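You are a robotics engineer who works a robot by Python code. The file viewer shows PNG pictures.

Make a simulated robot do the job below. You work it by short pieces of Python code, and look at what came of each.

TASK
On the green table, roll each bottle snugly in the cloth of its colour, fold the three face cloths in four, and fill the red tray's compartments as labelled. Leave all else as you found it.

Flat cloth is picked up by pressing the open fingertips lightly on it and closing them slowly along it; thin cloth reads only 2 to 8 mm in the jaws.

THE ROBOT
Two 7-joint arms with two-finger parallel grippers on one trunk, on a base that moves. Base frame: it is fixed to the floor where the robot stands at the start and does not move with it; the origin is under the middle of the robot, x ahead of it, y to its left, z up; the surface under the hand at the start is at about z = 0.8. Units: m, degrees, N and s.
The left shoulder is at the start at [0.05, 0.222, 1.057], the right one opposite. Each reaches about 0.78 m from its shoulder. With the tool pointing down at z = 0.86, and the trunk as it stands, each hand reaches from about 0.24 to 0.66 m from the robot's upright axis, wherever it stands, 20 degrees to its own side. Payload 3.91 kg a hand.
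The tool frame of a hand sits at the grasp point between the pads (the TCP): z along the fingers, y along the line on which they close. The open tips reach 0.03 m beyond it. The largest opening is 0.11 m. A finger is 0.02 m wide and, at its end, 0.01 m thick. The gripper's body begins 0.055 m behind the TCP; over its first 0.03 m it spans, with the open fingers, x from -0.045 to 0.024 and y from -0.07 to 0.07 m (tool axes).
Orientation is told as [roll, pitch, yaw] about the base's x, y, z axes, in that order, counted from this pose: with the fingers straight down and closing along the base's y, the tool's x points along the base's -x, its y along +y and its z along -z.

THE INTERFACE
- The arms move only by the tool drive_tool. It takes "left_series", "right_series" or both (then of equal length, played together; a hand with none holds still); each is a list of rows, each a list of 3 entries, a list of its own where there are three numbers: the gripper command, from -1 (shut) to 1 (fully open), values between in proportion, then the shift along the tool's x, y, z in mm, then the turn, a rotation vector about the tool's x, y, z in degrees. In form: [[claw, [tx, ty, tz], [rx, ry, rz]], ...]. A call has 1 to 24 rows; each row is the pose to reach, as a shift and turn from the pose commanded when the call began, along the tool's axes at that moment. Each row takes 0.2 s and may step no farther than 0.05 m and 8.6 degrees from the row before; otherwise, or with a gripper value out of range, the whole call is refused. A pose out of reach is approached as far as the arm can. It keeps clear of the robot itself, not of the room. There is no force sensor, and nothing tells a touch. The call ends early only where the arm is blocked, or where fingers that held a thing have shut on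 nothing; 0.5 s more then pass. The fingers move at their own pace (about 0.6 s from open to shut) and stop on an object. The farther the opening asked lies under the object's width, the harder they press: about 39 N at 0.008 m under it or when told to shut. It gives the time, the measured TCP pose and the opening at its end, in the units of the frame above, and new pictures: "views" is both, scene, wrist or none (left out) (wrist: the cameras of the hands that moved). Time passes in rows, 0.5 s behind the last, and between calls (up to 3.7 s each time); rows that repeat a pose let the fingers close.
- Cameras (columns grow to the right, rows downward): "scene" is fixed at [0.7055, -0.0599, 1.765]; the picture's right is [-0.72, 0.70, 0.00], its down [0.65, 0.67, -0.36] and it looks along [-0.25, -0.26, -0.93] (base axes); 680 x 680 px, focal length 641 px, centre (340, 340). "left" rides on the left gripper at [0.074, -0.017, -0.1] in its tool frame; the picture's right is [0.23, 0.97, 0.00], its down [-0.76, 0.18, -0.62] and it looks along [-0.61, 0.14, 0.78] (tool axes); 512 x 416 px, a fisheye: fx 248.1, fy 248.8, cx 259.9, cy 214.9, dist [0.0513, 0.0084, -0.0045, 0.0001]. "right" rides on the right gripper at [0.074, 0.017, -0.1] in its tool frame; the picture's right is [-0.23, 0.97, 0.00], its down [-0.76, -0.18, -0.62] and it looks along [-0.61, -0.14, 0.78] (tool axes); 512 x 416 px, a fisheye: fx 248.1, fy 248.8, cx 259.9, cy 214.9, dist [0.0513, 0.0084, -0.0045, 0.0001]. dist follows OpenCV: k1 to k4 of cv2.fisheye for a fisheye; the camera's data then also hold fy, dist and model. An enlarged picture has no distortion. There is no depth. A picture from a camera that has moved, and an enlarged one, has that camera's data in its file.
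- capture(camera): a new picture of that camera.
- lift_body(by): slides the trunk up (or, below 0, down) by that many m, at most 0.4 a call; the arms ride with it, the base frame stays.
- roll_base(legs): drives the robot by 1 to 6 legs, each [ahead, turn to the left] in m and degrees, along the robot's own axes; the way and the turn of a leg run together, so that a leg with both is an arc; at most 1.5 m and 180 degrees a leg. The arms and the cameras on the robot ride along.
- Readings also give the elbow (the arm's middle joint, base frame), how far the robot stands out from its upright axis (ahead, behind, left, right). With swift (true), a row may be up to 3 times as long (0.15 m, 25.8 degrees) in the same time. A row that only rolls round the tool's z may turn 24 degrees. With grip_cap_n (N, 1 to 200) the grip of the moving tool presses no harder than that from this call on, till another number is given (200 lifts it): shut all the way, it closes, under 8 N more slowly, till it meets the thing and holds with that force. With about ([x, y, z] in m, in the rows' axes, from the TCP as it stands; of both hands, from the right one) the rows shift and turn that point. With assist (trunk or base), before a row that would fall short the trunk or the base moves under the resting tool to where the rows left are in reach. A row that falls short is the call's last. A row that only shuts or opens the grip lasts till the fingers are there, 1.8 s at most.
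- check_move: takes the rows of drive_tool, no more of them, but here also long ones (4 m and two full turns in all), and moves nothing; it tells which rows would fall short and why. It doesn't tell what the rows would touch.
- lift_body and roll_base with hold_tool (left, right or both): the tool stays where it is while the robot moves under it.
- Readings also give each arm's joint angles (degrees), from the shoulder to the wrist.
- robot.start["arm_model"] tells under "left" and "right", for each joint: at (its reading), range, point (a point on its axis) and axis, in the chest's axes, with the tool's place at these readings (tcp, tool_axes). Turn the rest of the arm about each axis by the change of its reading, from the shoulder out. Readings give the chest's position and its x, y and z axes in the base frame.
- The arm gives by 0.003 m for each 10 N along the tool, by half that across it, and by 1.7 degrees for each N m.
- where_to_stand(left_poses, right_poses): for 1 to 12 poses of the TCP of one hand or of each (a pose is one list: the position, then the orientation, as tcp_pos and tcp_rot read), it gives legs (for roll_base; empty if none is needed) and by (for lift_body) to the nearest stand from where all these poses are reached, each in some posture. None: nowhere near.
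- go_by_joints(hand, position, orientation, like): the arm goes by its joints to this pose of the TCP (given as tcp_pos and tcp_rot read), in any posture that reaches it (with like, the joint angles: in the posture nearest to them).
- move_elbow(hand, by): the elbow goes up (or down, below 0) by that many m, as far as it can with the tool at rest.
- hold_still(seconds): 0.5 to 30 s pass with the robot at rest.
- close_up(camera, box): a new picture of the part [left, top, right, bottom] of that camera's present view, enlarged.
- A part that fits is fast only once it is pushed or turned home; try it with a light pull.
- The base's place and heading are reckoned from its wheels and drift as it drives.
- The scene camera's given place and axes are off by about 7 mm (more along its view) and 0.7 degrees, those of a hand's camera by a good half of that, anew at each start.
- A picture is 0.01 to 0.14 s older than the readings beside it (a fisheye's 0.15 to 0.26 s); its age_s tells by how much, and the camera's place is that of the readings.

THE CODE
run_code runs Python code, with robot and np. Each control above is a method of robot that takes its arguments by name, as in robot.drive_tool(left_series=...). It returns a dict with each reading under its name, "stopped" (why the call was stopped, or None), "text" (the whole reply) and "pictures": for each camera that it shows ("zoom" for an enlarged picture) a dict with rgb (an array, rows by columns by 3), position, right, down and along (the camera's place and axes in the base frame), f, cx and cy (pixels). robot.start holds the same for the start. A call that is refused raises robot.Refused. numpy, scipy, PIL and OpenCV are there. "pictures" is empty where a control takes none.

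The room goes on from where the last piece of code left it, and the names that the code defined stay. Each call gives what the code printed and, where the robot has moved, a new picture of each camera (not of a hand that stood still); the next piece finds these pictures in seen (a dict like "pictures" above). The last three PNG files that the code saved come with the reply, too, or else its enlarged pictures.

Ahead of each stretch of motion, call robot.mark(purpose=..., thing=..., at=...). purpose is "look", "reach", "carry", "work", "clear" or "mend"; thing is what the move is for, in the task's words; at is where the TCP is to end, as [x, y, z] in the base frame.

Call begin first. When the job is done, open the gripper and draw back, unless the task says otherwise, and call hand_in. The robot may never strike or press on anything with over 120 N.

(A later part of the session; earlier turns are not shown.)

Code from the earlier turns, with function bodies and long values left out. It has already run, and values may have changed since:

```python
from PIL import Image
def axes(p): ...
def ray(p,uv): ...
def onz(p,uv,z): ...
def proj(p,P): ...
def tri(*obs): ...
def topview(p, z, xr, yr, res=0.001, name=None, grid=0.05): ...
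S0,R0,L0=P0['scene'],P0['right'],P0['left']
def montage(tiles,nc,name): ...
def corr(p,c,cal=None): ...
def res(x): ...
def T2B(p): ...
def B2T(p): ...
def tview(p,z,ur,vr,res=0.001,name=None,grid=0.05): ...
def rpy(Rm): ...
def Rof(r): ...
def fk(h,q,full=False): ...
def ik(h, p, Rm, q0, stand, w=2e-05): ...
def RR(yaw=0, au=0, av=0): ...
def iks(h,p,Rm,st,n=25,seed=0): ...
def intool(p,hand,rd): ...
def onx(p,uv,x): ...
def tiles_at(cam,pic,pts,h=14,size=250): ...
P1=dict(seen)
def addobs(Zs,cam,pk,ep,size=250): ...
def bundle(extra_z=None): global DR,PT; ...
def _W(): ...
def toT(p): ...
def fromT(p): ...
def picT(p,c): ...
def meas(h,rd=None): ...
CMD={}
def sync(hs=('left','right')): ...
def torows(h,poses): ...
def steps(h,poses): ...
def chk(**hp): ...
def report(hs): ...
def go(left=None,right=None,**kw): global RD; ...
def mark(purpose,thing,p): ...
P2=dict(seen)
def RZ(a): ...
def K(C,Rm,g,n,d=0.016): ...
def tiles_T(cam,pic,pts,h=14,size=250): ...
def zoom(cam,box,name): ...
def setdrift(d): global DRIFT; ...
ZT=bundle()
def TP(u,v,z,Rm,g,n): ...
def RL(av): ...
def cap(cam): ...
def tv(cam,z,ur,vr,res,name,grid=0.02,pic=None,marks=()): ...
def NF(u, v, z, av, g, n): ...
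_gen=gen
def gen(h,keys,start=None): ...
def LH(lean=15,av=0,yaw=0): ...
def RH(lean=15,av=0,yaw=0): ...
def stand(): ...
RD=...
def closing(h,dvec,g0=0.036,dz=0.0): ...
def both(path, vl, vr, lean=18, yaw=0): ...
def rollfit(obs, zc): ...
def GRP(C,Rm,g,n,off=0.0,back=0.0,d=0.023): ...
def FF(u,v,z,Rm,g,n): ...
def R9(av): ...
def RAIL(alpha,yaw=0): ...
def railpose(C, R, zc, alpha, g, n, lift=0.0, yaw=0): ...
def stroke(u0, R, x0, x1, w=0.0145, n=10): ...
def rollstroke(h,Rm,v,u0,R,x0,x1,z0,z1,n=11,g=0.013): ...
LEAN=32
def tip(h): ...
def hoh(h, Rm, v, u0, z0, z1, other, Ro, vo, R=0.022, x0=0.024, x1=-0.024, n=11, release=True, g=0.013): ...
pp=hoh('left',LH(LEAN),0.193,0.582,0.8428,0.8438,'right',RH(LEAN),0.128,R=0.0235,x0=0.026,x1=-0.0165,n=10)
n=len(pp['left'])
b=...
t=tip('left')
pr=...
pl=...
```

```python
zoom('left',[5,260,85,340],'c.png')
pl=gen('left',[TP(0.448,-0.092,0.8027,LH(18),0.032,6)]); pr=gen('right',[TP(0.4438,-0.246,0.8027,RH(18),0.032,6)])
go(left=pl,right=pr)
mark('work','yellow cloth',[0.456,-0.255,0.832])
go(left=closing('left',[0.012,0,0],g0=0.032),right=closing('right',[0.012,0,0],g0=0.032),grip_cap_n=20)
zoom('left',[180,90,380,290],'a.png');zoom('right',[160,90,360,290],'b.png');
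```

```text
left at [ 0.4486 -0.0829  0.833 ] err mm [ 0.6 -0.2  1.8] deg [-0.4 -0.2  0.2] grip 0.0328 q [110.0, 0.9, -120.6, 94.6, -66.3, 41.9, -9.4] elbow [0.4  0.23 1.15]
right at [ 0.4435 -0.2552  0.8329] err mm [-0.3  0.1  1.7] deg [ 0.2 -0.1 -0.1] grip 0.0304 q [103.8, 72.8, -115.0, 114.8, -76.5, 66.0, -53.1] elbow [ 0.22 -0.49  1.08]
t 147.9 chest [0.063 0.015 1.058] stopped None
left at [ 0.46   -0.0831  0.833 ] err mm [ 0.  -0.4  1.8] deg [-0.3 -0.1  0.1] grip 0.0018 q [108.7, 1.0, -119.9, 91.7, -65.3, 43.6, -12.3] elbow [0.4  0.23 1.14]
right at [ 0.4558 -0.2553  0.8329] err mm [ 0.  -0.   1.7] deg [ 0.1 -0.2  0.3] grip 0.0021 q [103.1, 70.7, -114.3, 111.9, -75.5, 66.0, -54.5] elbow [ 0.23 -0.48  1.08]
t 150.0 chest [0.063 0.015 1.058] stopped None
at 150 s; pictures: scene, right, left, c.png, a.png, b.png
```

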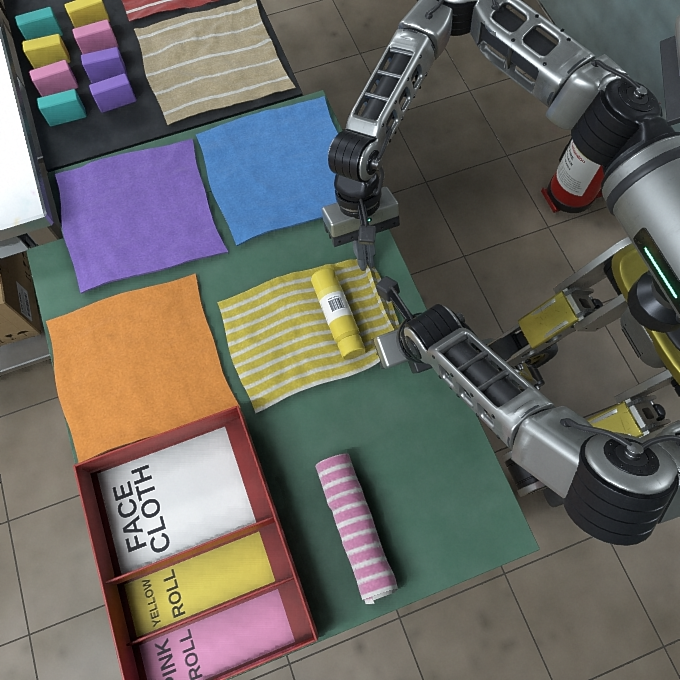

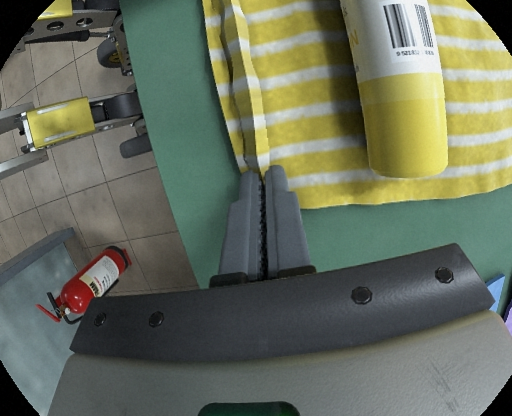

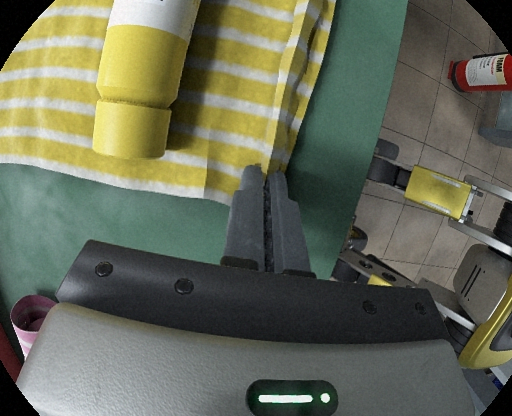

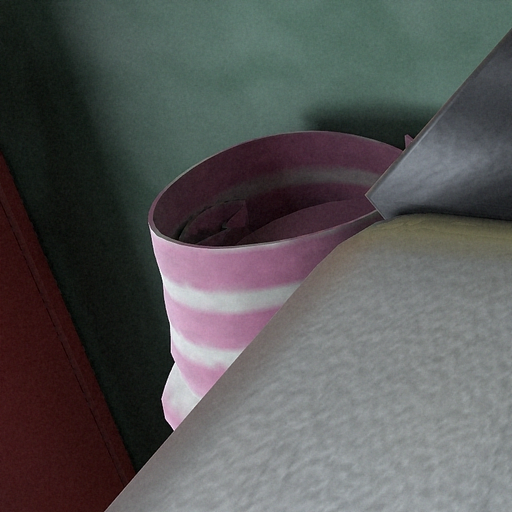

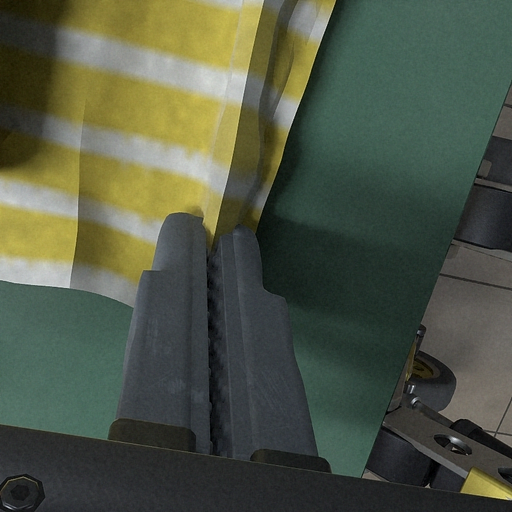

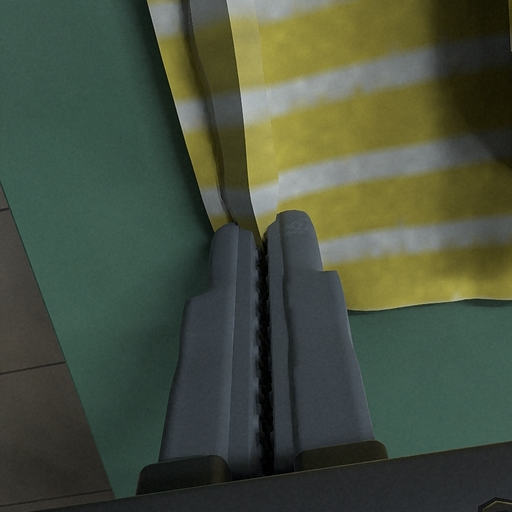

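```python
tl,tr=tip('left'),tip('right'); N=18
def sm(s): return 0.5-0.5*np.cos(np.pi*s)
mark('work','yellow cloth',[0.372,-0.255,0.845])
pl=[TP(tl[0]-0.085*sm(i/N),tl[1],0.8027+0.013*min(1,i/3),LH(18),0,0)[:3] for i in range(1,N+1)]
pr=[TP(tr[0]-0.085*sm(i/N),tr[1],0.8027+0.013*min(1,i/3),RH(18),0,0)[:3] for i in range(1,N+1)]
chk(left=pl,right=pr)
go(left=pl,right=pr)
tv('left',0.822,(0.34,0.66),(-0.30,-0.03),0.0005,'a.png',grid=0.01)
tv('scene',0.822,(0.34,0.76),(-0.32,-0.03),0.0005,'b.png',grid=0.02)
```

```text
left max step (np.float64(0.0074), np.float64(0.0), 18)
right max step (np.float64(0.0074), np.float64(0.0), 18)
every row is in reach
left at [ 0.3755 -0.0826  0.8443] err mm [0.5 0.1 0.1] deg [-0.3  0.  -0.1] grip 0.0018 q [119.4, -1.9, -121.6, 109.5, -70.2, 34.5, 7.0] elbow [0.38 0.21 1.19]
right at [ 0.3713 -0.2552  0.8444] err mm [0.5 0.1 0.2] deg [ 0.1 -0.1  0.2] grip 0.0021 q [104.7, 85.9, -112.5, 130.8, -80.9, 70.8, -48.2] elbow [ 0.15 -0.5   1.06]
t 153.9 chest [0.064 0.015 1.057] stopped None
at 154 s; pictures: scene, right, left, a.png, b.png
```

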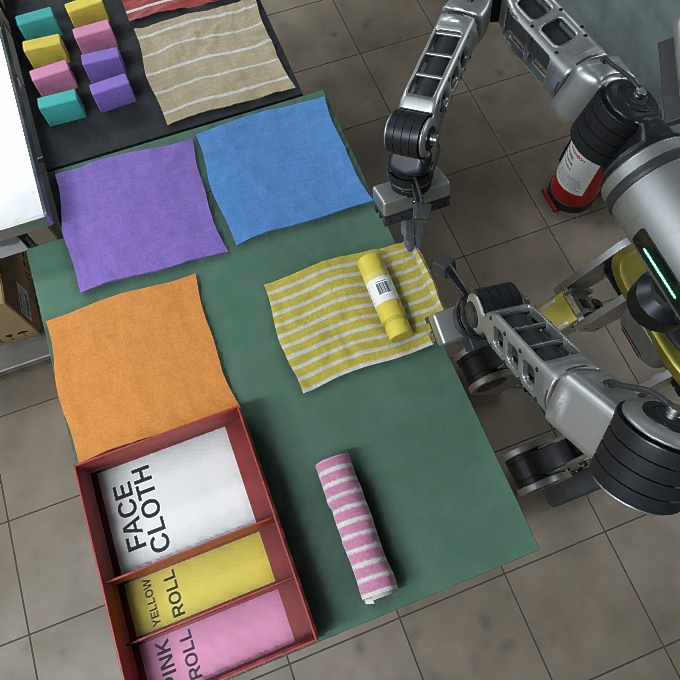

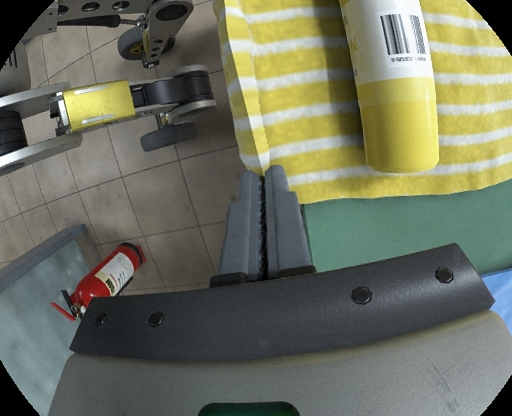

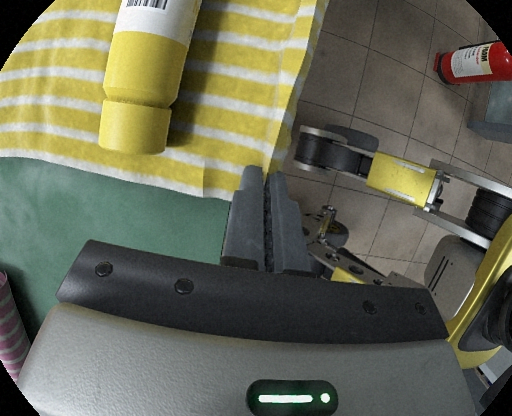

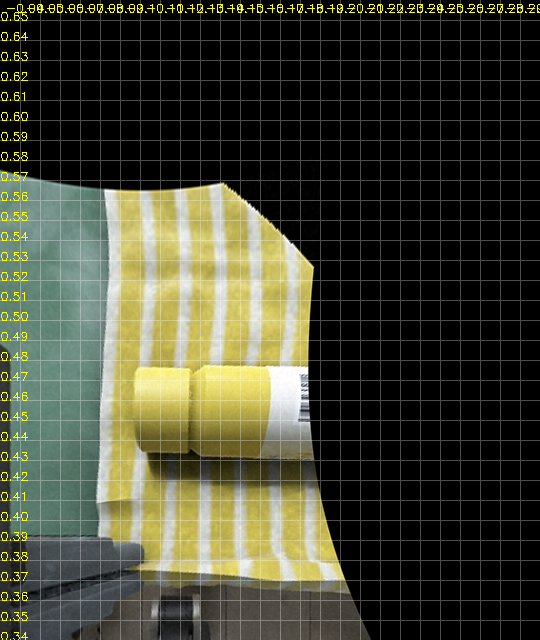

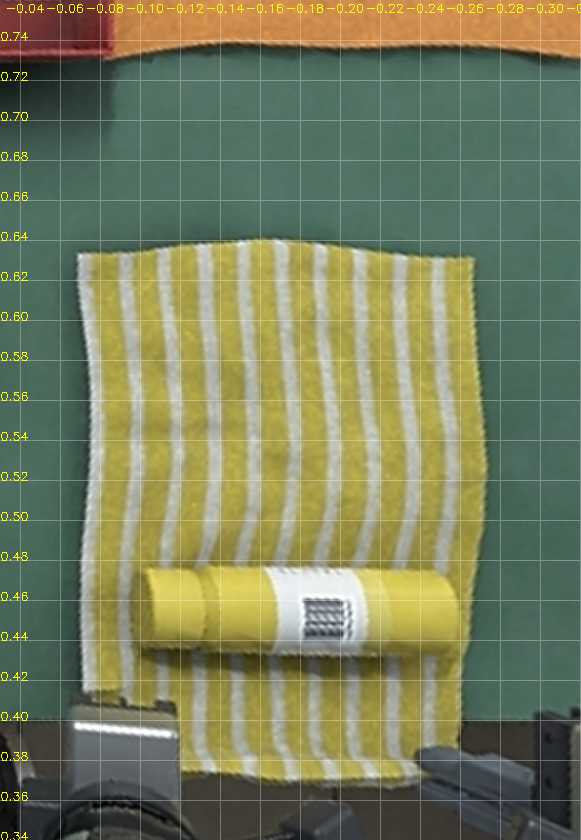

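```python
def both2(path,vl,vr,dul=0.002,lean=18):
    return dict(left=_gen('left',[TP(u+dul,vl,z,LH(lean,av),g,n) for u,z,av,g,n in path]),right=_gen('right',[TP(u-dul,vr,z,RH(lean,av),g,n) for u,z,av,g,n in path]))
mark('work','yellow cloth',[0.53,-0.255,0.86])
pp=both2([(0.384,0.838,3,0,3),(0.414,0.860,9,0,4),(0.455,0.863,17,0,4),(0.497,0.855,24,0,6),(0.518,0.836,28,0,5)],-0.092,-0.246,0.001)
chk(**pp)
go(**pp)
zoom('left',[150,20,410,280],'a.png');zoom('right',[130,20,390,280],'b.png');zoom('scene',[260,220,440,400],'c.png');
```

```text
left max step (np.float64(0.012), np.float64(2.17), 22)
right max step (np.float64(0.012), np.float64(2.17), 22)
every row is in reach
left at [ 0.533  -0.0827  0.8605] err mm [ 0.6  0.1 -0.7] deg [-0.1  0.2  0. ] grip 0.0021 q [91.5, -10.7, -107.0, 35.6, -42.5, 88.3, -43.7] elbow [0.4  0.16 1.06]
right at [ 0.5307 -0.2552  0.8609] err mm [ 0.3  0.  -0.3] deg [ 0.1 -0.2  0.1] grip 0.0021 q [98.2, 42.6, -113.0, 65.8, -50.5, 96.1, -66.8] elbow [ 0.35 -0.4   1.08]
t 159.0 chest [0.064 0.015 1.057] stopped None
at 159 s; pictures: scene, right, left, a.png, b.png, c.png
```

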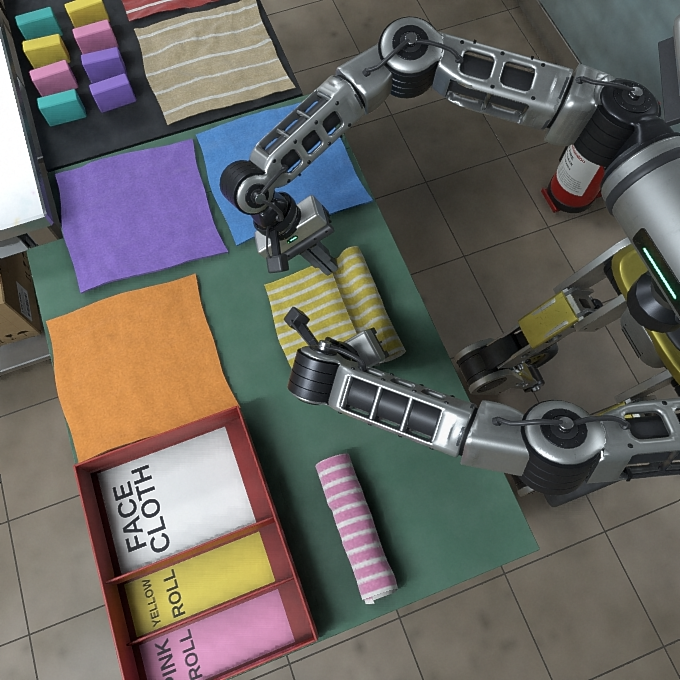

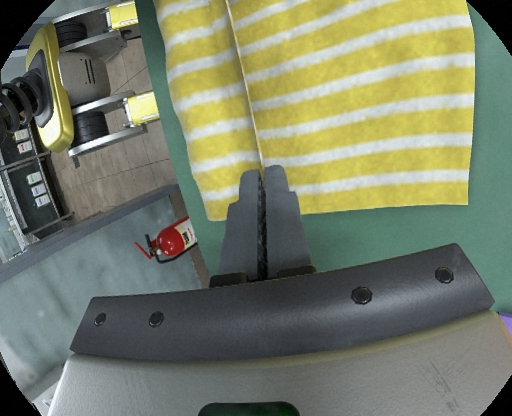

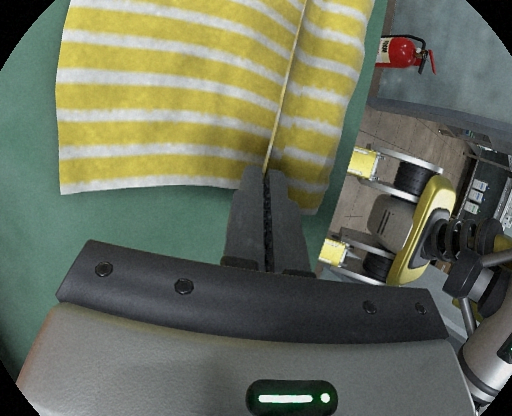

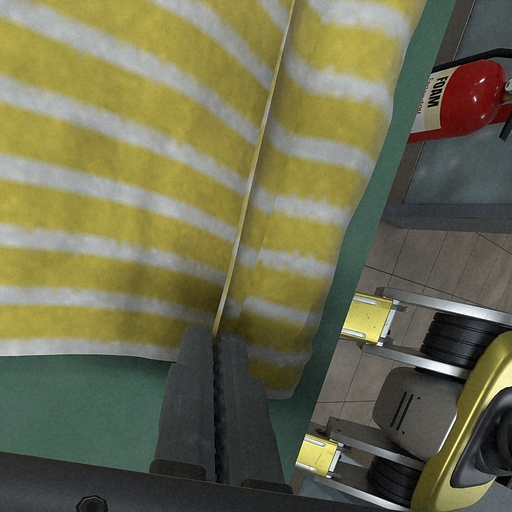

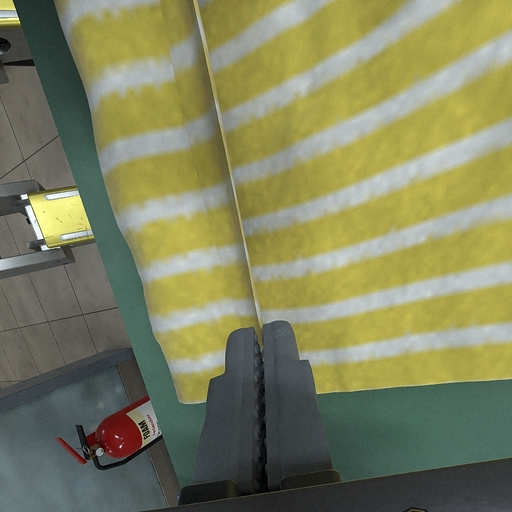

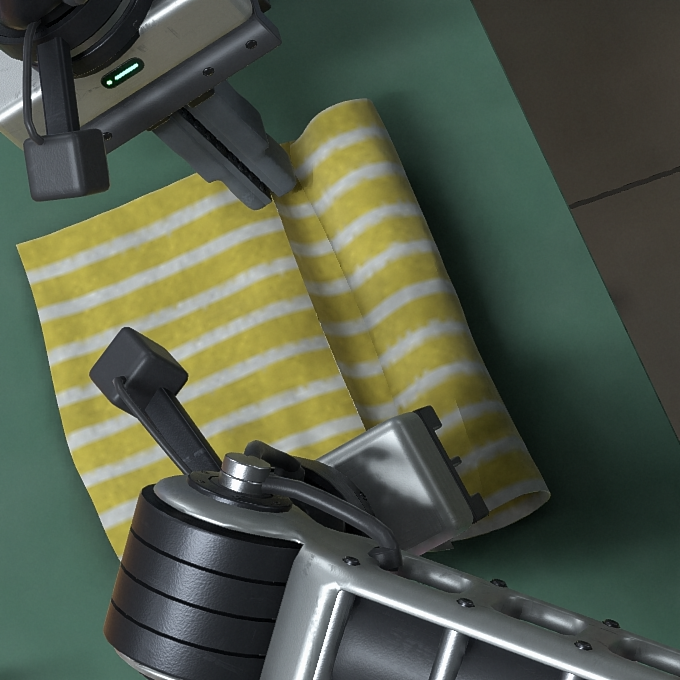

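```python
mark('clear','yellow cloth',[0.53,-0.255,0.90])
pp=both2([(0.5235,0.833,28,0.014,1),(0.529,0.830,28,0.026,1),(0.531,0.830,28,0.03,1),(0.543,0.85,24,0.03,3),(0.54,0.876,14,0.026,3)],-0.092,-0.246,0.001)
go(**pp)
mark('reach','yellow bottle in its cloth',[0.458,-0.237,0.875])
pr=gen('right',[TP(0.50,-0.235,0.882,RH(26,5),0.013,4),TP(0.46,-0.221,0.866,RH(LEAN),0.013,5)])
pl=_gen('left',[TP(0.51,-0.12,0.885,LH(27,5),0.013,4),TP(0.49,-0.156,0.875,LH(LEAN),0.013,len(pr)-4)])
go(left=pl,right=pr,grip_cap_n=200)
tv('left',0.823,(0.42,0.66),(-0.30,-0.04),0.0004,'a.png',grid=0.01)
tv('right',0.823,(0.42,0.66),(-0.30,-0.04),0.0004,'b.png',grid=0.01)
zoom('scene',[260,220,440,400],'c.png');
```

```text
left at [ 0.548  -0.0827  0.9036] err mm [ 0.1 -0.  -0.1] deg [-0.3  0.2 -0.1] grip 0.0257 q [100.8, -4.8, -107.2, 51.1, -47.5, 77.3, -38.9] elbow [0.4  0.19 1.11]
right at [ 0.5459 -0.2556  0.9037] err mm [-0.  -0.3  0. ] deg [ 0.  -0.1 -0. ] grip 0.027 q [105.0, 48.5, -110.2, 75.5, -56.0, 89.0, -64.3] elbow [ 0.32 -0.42  1.1 ]
t 161.4 chest [0.064 0.015 1.057] stopped None
left at [ 0.4902 -0.1403  0.9007] err mm [ 0.2 -0.2  0.3] deg [-0.   0.3 -0.1] grip 0.0127 q [107.3, 0.7, -110.9, 81.9, -56.6, 42.8, -22.2] elbow [0.4  0.22 1.14]
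right at [ 0.4597 -0.2367  0.8917] err mm [-0.3  0.2  0.3] deg [-0.1  0.2  0. ] grip 0.014 q [103.9, 73.8, -107.0, 109.8, -59.9, 68.1, -61.1] elbow [ 0.21 -0.49  1.08]
t 163.6 chest [0.064 0.015 1.057] stopped None
at 164 s; pictures: scene, right, left, a.png, b.png, c.png
```

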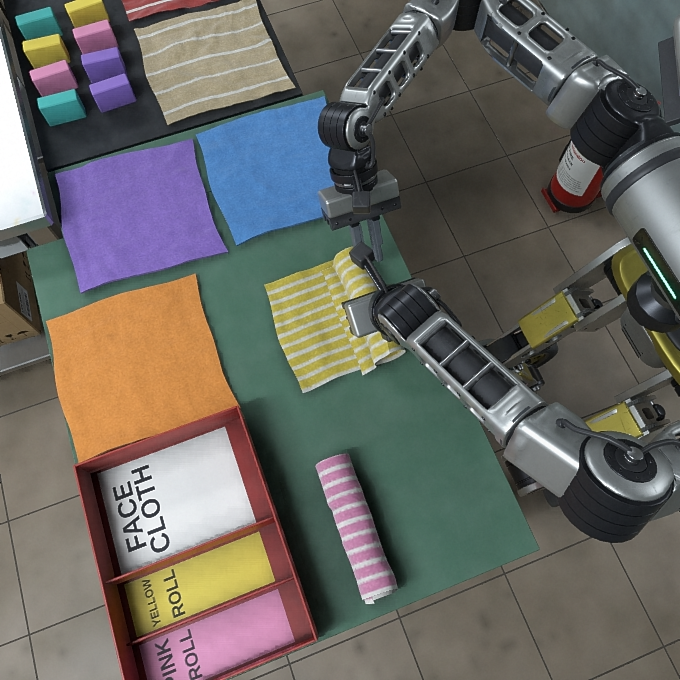

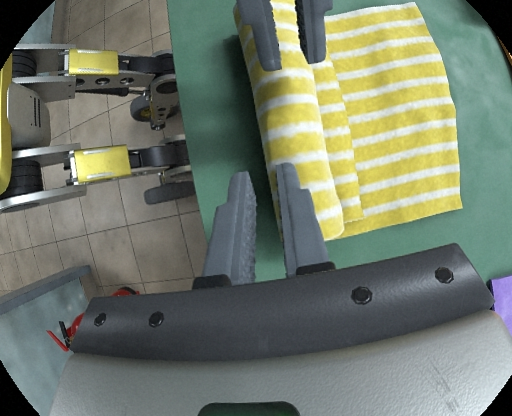

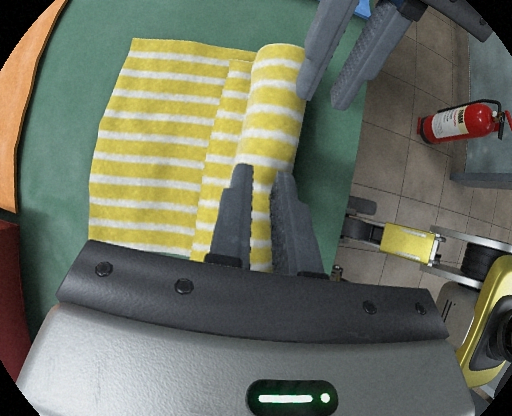

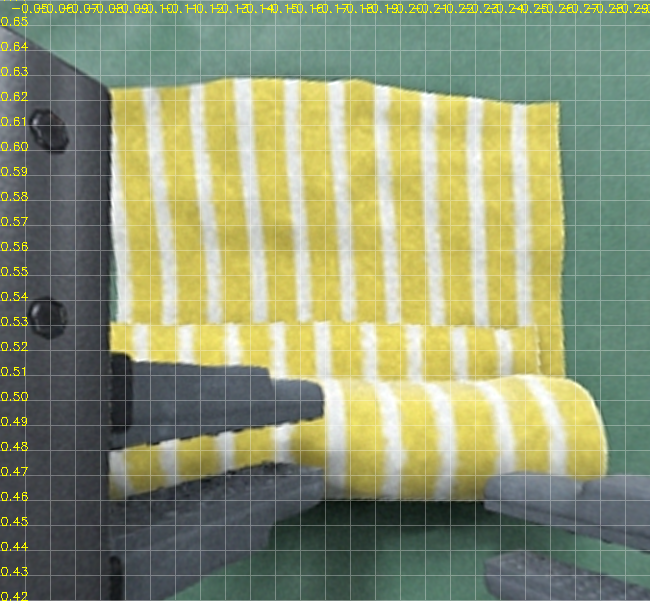

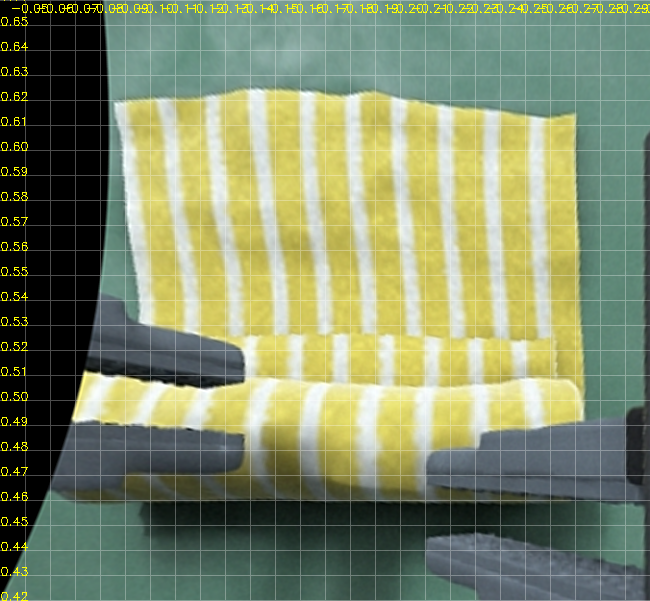

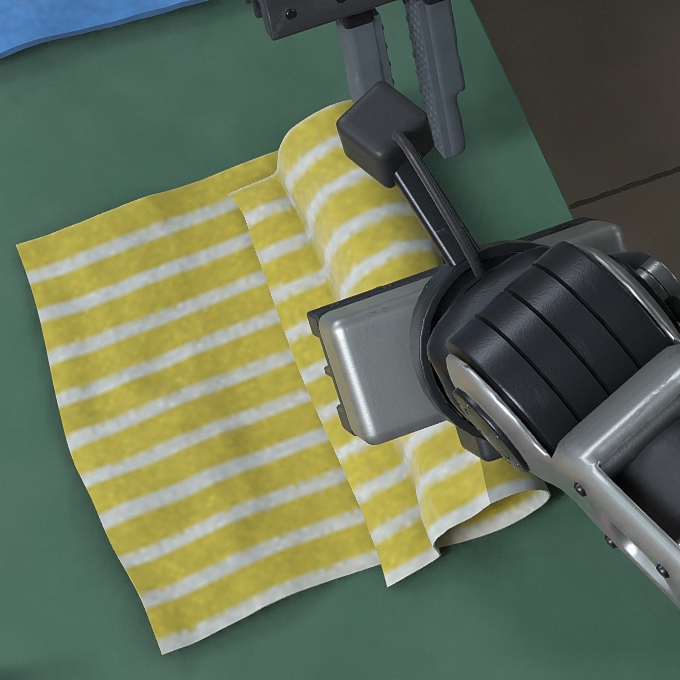

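```python
pp=hoh('right',RH(LEAN),-0.221,0.483,0.8415,0.8425,'left',LH(LEAN),-0.156,release=False,x0=0.0245,x1=-0.0245)
mark('work','yellow bottle in its cloth',pp['right'][-1][0])
go(**pp)
tv('left',0.823,(0.42,0.66),(-0.30,-0.04),0.0004,'a.png',grid=0.01)
tv('right',0.823,(0.42,0.66),(-0.30,-0.04),0.0004,'b.png',grid=0.01)
```

```text
axis to 0.5328
left at [ 0.5092 -0.1399  0.8917] err mm [0.4 0.3 0.3] deg [-0.2 -0.1 -0.1] grip 0.0127 q [104.6, 0.1, -110.5, 77.2, -56.6, 44.1, -26.0] elbow [0.4  0.22 1.12]
right at [ 0.5583 -0.2368  0.8723] err mm [1.1 0.1 1.5] deg [ 0.1 -0.2  0.2] grip 0.014 q [98.1, 56.6, -106.4, 83.5, -53.6, 68.8, -72.6] elbow [ 0.29 -0.44  1.08]
t 167.5 chest [0.064 0.015 1.057] stopped None
at 167 s; pictures: scene, right, left, a.png, b.png
```

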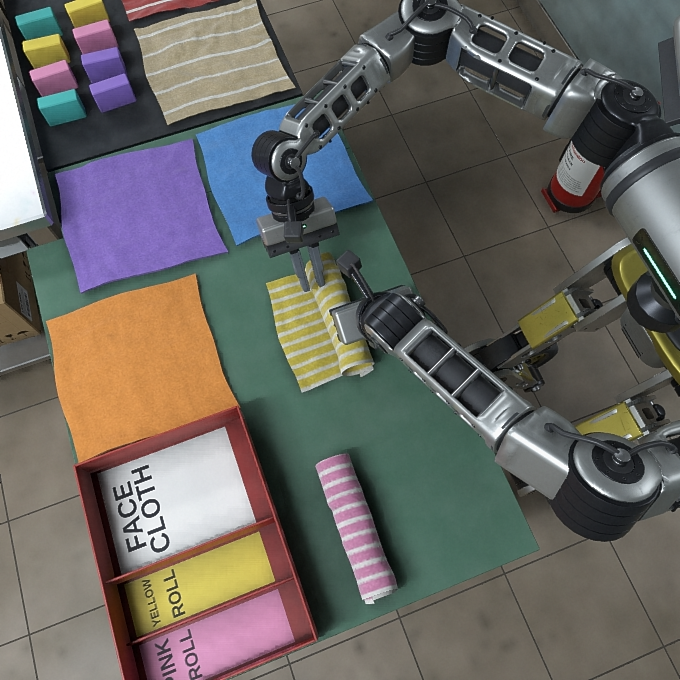

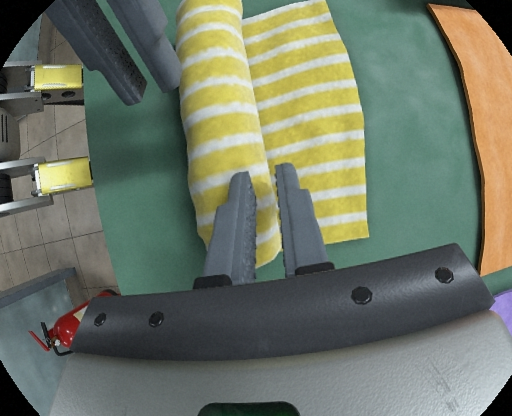

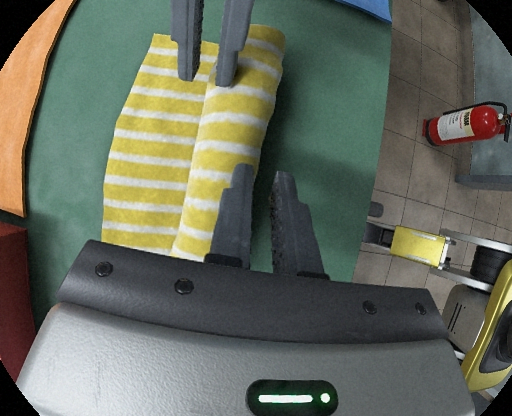

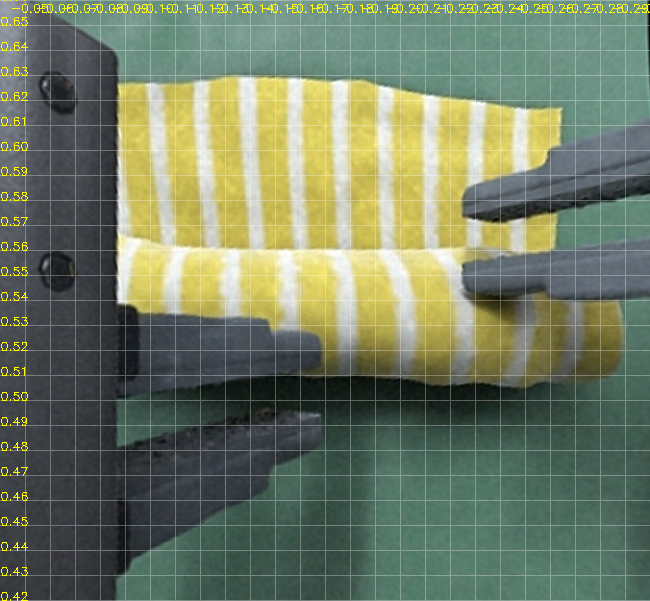

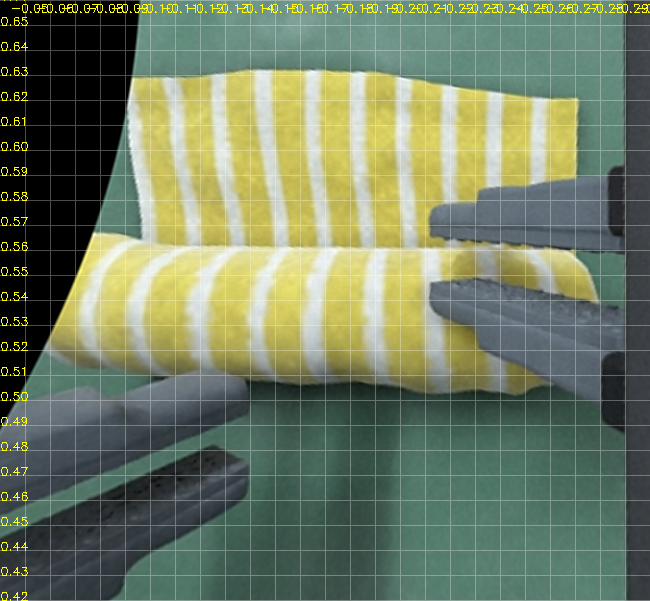

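```python
pp=hoh('left',LH(LEAN),-0.156,0.533,0.8425,0.8424,'right',RH(LEAN),-0.221,R=0.0228,x0=0.0245,x1=-0.024)
mark('work','yellow bottle in its cloth',pp['left'][-1][0])
chk(**pp)
go(**pp)
tv('left',0.823,(0.48,0.70),(-0.30,-0.04),0.0004,'a.png',grid=0.01)
tv('right',0.823,(0.48,0.70),(-0.30,-0.04),0.0004,'b.png',grid=0.01)
```

```text
axis to 0.5822
left max step (np.float64(0.0093), np.float64(0.0), 16)
right max step (np.float64(0.0133), np.float64(0.0), 16)
every row is in reach
left at [ 0.6063 -0.1402  0.8747] err mm [ 0.2 -0.1  3.6] deg [-0.5  0.1 -0. ] grip 0.0127 q [92.6, -10.9, -104.1, 38.7, -52.4, 60.0, -49.8] elbow [0.4  0.16 1.06]
right at [ 0.5577 -0.2373  0.8922] err mm [-0.5 -0.4  0.8] deg [-0.1 -0.1 -0.2] grip 0.014 q [100.1, 56.9, -105.6, 83.9, -53.6, 70.9, -70.7] elbow [ 0.29 -0.45  1.08]
t 171.0 chest [0.063 0.015 1.057] stopped None
at 171 s; pictures: scene, right, left, a.png, b.png
```

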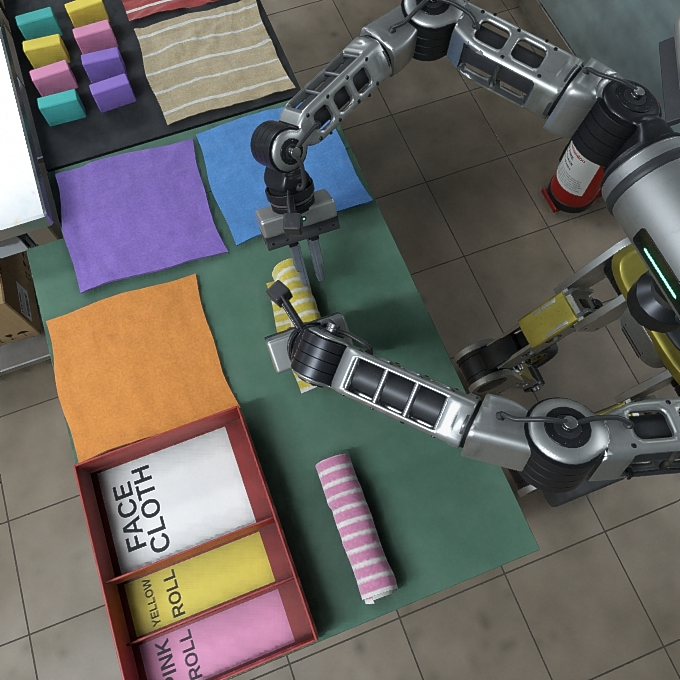

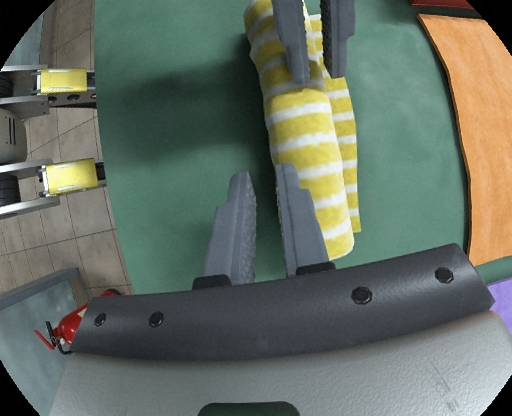

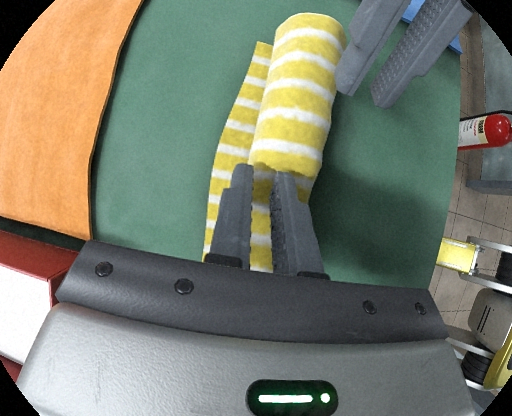

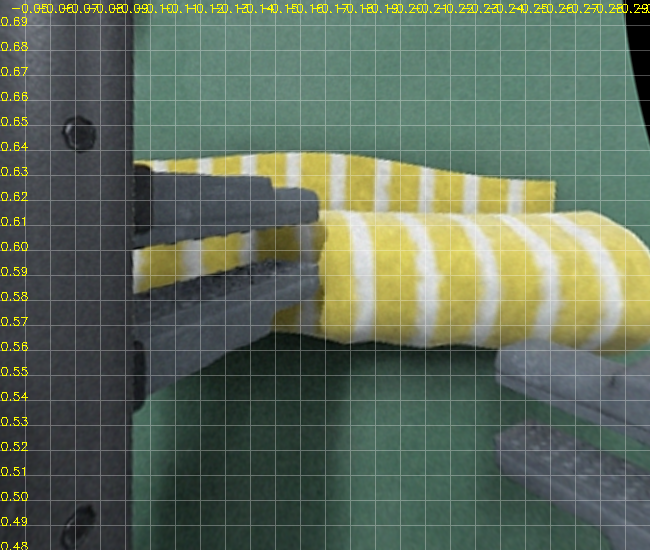

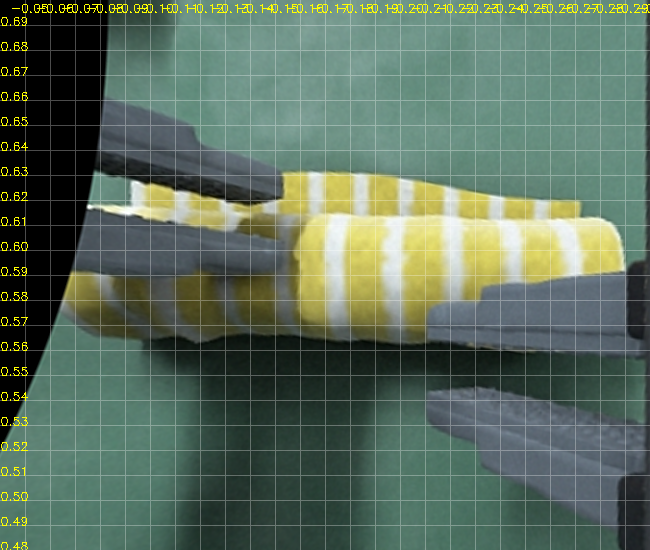

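```python
pp=hoh('right',RH(LEAN),-0.221,0.5885,0.8428,0.8438,'left',LH(LEAN),-0.156,R=0.0235,x0=0.026,x1=-0.0155,n=10)
n=len(pp['right']); t=tip('left')
b=[(CMD['left'][0],CMD['left'][1],0.013)]*4
b+=_gen('left',[TP(t[0],-0.156,0.866,LH(LEAN),0.013,2),TP(0.587,-0.156,0.866,LH(LEAN),0.013,n-7),TP(0.586,-0.156,0.838,LH(LEAN),0.013,4)])
pp['right']+=[pp['right'][-1]]*(len(b)-n); pp['left']=b
mark('work','yellow bottle in its cloth',pp['right'][-1][0])
go(**pp)
tv('right',0.823,(0.52,0.72),(-0.30,-0.04),0.0004,'a.png',grid=0.01)
t=tip('right')
mark('clear','yellow roll',[0.61,-0.25,0.92])
go(right=gen('right',[TP(t[0],t[1],t[2]+0.005,RH(LEAN),0.013,3),TP(t[0]-0.005,t[1],0.88,RH(LEAN),0.02,3),TP(0.61,-0.24,0.90,RH(28),0.036,4)]))
tv('right',0.823,(0.52,0.72),(-0.30,-0.04),0.0004,'b.png',grid=0.01)
```

```text
axis to 0.6305
left at [ 0.5862 -0.14    0.8638] err mm [0.2 0.1 0.4] deg [-0.2 -0.1 -0.1] grip 0.0127 q [93.4, -7.1, -105.7, 49.4, -54.8, 55.0, -44.0] elbow [0.41 0.18 1.07]
right at [ 0.6456 -0.2373  0.8751] err mm [-0.4 -0.4  0.6] deg [ 0.   0.  -0.2] grip 0.013 q [93.4, 38.1, -103.5, 50.2, -48.5, 78.0, -83.9] elbow [ 0.36 -0.37  1.07]
t 175.1 chest [0.064 0.015 1.058] stopped None
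right at [ 0.6099 -0.2546  0.9263] err mm [-0.1 -0.5 -0.2] deg [ 0.1 -0.  -0.3] grip 0.0359 q [103.6, 46.5, -107.1, 65.1, -51.4, 79.8, -75.8] elbow [ 0.33 -0.41  1.1 ]
t 177.7 chest [0.064 0.015 1.057] stopped None
at 178 s; pictures: scene, right, left, a.png, b.png
```

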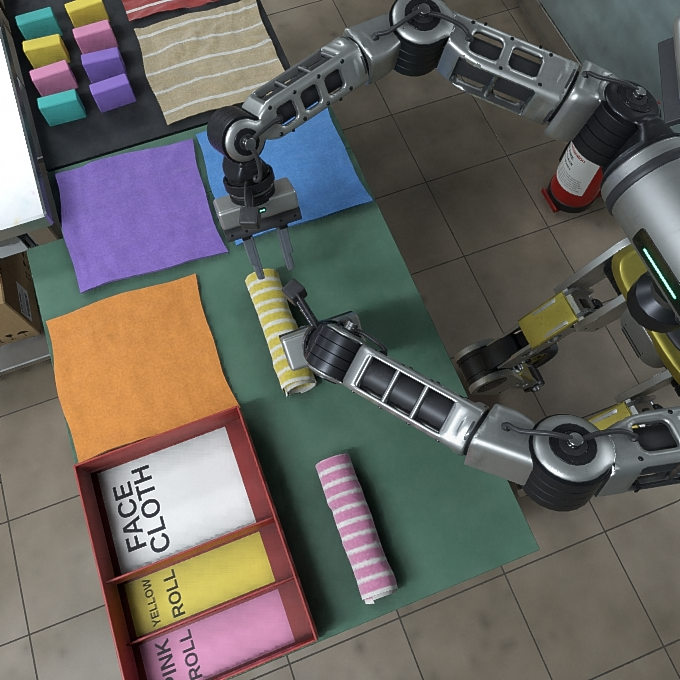

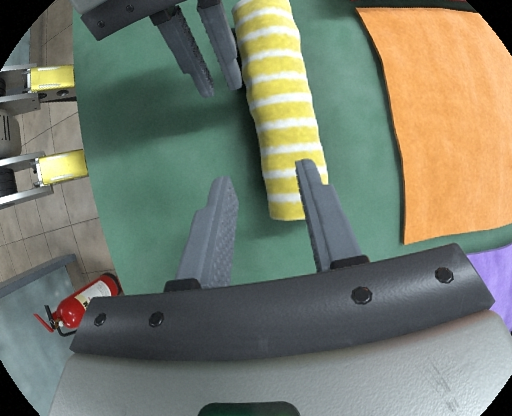

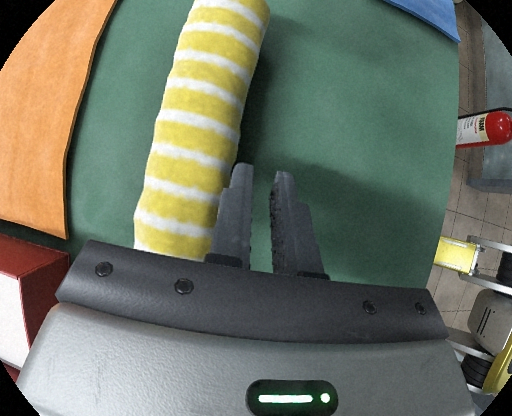

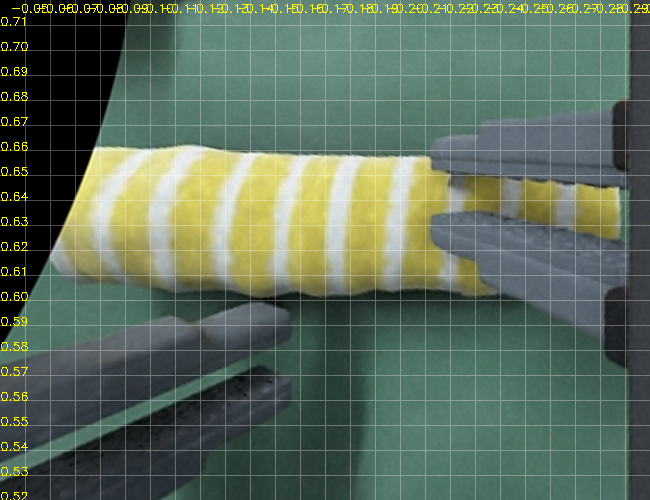

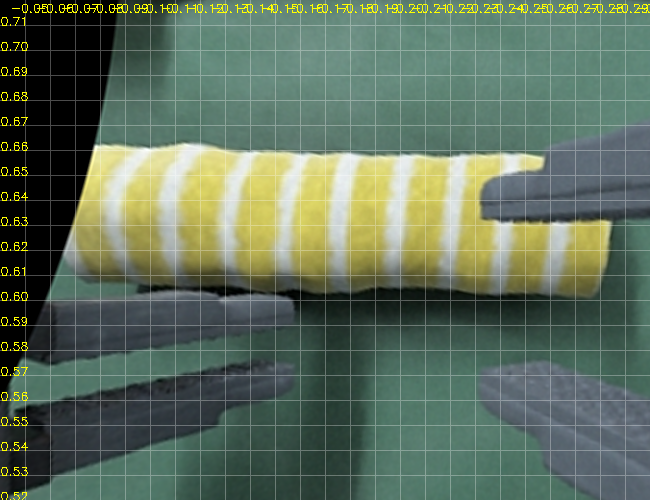

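```python
sc=picT(S0,'scene')
print('extinguisher base',onz(sc,(572,200),0.0),onz(sc,(545,195),0.0),'wall foot',onz(sc,(575,10),0),onz(sc,(660,190),0),onz(sc,(610,85),0))
l2=picT(P2['left'],'left')
print('bin',onz(l2,(375,122),0),'ext',onz(l2,(408,225),0),'wall',onz(l2,(395,140),0),onz(l2,(420,245),0))
l1=picT(P1['left'],'left'); r1=picT(P1['right'],'right')
print('legs',onz(r1,(208,86),0),onz(r1,(80,143),0),onz(r1,(380,53),0))
print('white shelf corner',tri((sc,(53,222)),(l2,(143,2))))
for zz in(0.85,0.9,0.95,1.0): print(zz,onz(sc,(53,222),zz),onz(sc,(0,20),zz))
tv('scene',0.81,(0.36,1.02),(-0.72,-0.04),0.0008,'a.png',grid=0.02,pic=S0)
Image.fromarray(P2['left']['rgb']).resize((1024,832),Image.BICUBIC).save('b.png')
```

```text
extinguisher base [-0.4372 -0.6208  0.    ] [-0.3646 -0.6691  0.    ] wall foot [-0.8451 -1.3521  0.    ] [-0.7225 -0.5522  0.    ] [-0.7887 -0.9937 -0.    ]
bin [-0.4986 -1.6726  0.    ] ext [-0.5066 -0.6335  0.    ] wall [-0.6641 -1.5016  0.    ] [-0.5755 -0.5018  0.    ]
legs [ 0.4296 -0.5926  0.    ] [ 0.467  -1.4303  0.    ] [0.4276 0.2293 0.    ]
white shelf corner (array([ 0.9186, -0.4776,  0.8625]), [0.0013, 0.0013])
0.85 [ 0.923  -0.4866  0.85  ] [ 0.9274 -0.9695  0.85  ]
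0.9 [ 0.9096 -0.448   0.9   ] [ 0.9138 -0.9046  0.9   ]
0.95 [ 0.8962 -0.4095  0.95  ] [ 0.9001 -0.8397  0.95  ]
1.0 [ 0.8828 -0.3709  1.    ] [ 0.8865 -0.7748  1.    ]
at 178 s; pictures: a.png, b.png
```

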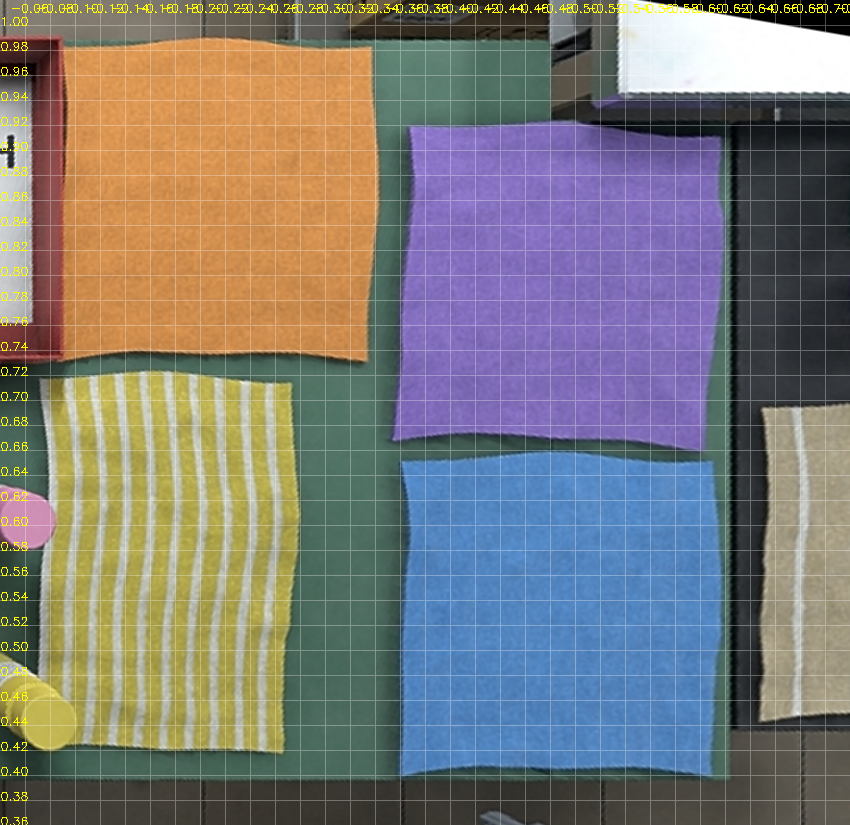

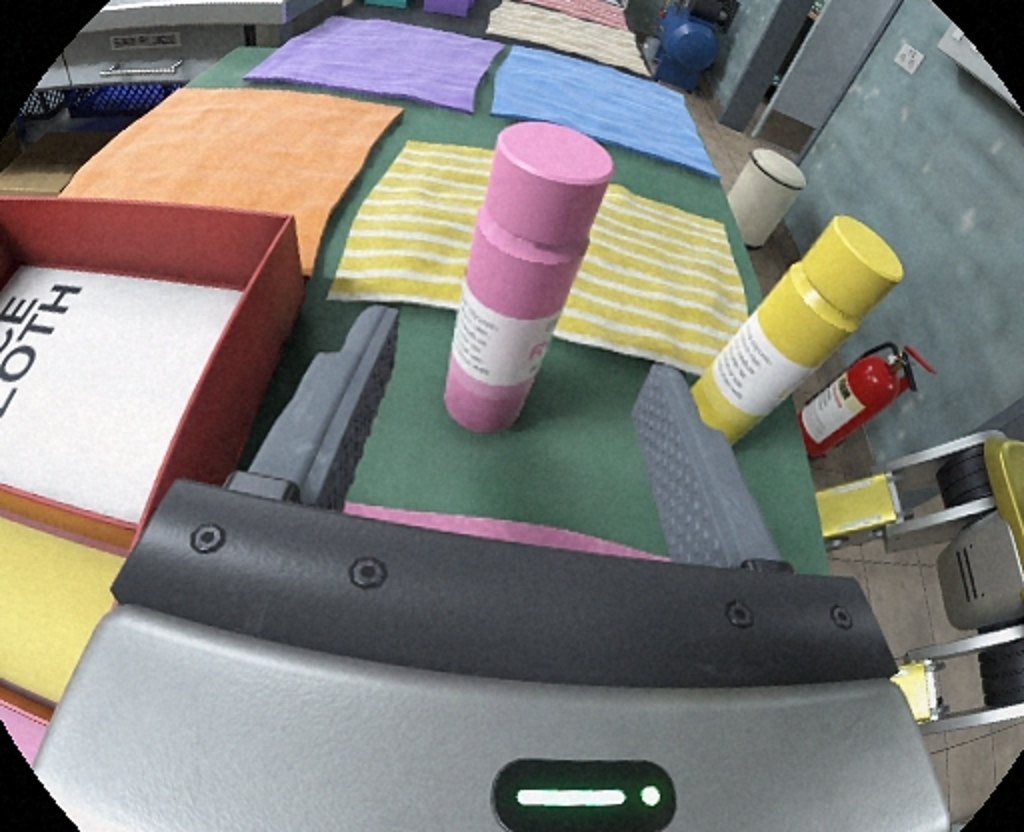

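```python
def R0y(av=0,yaw=0,au=0): return RZ(yaw)@RR(0,au,av)
mark('reach','blue face cloth',[0.645,-0.384,0.835])
pl=gen('left',[TP(0.57,-0.14,0.875,LH(30),0.02,3),TP(0.53,0.02,0.93,RR(55,-14,3),0.04,6),TP(0.51,0.115,0.94,R0y(10),0.05,8)])
pr=_gen('right',[TP(0.60,-0.24,0.915,RH(27),0.04,3),TP(0.54,-0.17,0.94,RR(-55,14,3),0.045,6),TP(0.51,-0.085,0.94,R0y(10),0.05,len(pl)-9)])
chk(left=pl,right=pr)
go(left=pl,right=pr)
def drive(legs,**kw):
    global RD
    s0=stand(); RD=robot.roll_base(legs=legs,**kw); sync(); print('stand',np.round(stand(),4),'stopped',RD['stopped'],RD['stands out'])
s0=stand(); d=np.array([0.12-s0[0],-0.484-s0[1]]); a=np.degrees(np.arctan2(d[1],d[0]))
drive([[0,float(a-s0[2])],[float(np.linalg.norm(d)),0],[0,float(-a)]])
report(['left','right'])
```

```text
left max step (np.float64(0.0344), np.float64(8.1), 17)
right max step (np.float64(0.0211), np.float64(7.88), 17)
every row is in reach
left at [0.5149 0.1148 0.9697] err mm [-0.3 -0.2  0.2] deg [-0.2  0.1  0.1] grip 0.0486 q [111.8, 24.8, -103.1, 83.7, -61.4, 94.3, -123.4] elbow [0.37 0.34 1.16]
right at [ 0.5152 -0.0858  0.9701] err mm [-0.  -0.8  0.6] deg [0.1 0.  0.1] grip 0.051 q [110.1, 25.5, -100.3, 84.0, -63.5, 95.9, -122.6] elbow [ 0.38 -0.32  1.15]
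t 181.6 chest [0.064 0.015 1.056] stopped None
stand [ 0.12   -0.4812  0.1877  1.0574] stopped None [0.54, 0.29, 0.4, 0.4]
left at [ 0.5718 -0.3803  0.9694] err mm [0. 0. 0.] deg [0. 0. 0.] grip 0.0486 q [111.6, 24.8, -103.0, 83.6, -61.6, 94.2, -123.4] elbow [ 0.43 -0.15  1.16]
right at [ 0.5719 -0.581   0.9692] err mm [0. 0. 0.] deg [0. 0. 0.] grip 0.051 q [110.7, 25.4, -101.5, 84.1, -62.8, 95.0, -122.8] elbow [ 0.43 -0.81  1.15]
t 191.8 chest [ 0.12  -0.481  1.057] stopped None
at 192 s; pictures: scene, right, left
```

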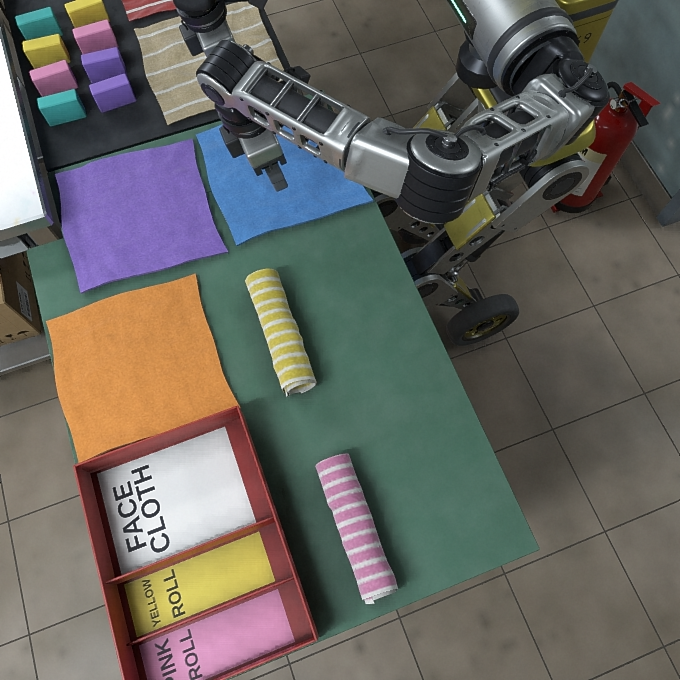

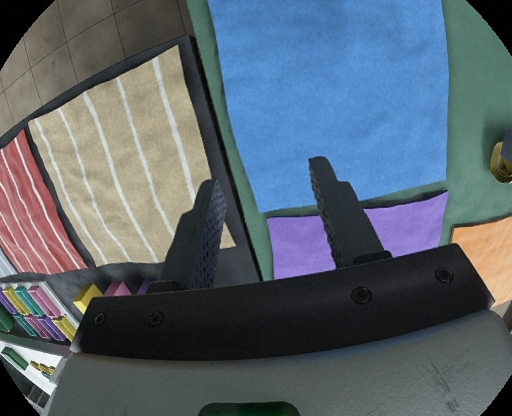

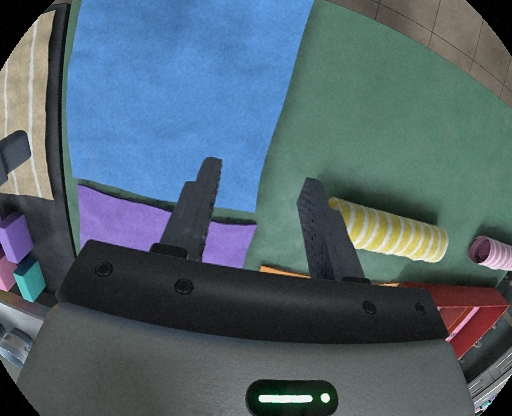

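```python
FP={'bFL':[0.650,-0.361,0.81],'bFR':[0.651,-0.611,0.81],'uNL':[0.667,-0.354,0.81],'uNR':[0.660,-0.601,0.81],'oNR':[0.731,-0.333,0.81]}
ZA,t1=tiles_T('left',seen['left'],FP,h=14,size=200)
ZB,t2=tiles_T('right',seen['right'],FP,h=14,size=200)
ZC,t3=tiles_T('scene',seen['scene'],FP,h=14,size=200)
montage(t1+t2+t3,5,'m1.png')
zoom('scene',[230,250,410,620],'b.png');
```

```text
at 192 s; pictures: m1.png, b.png
```

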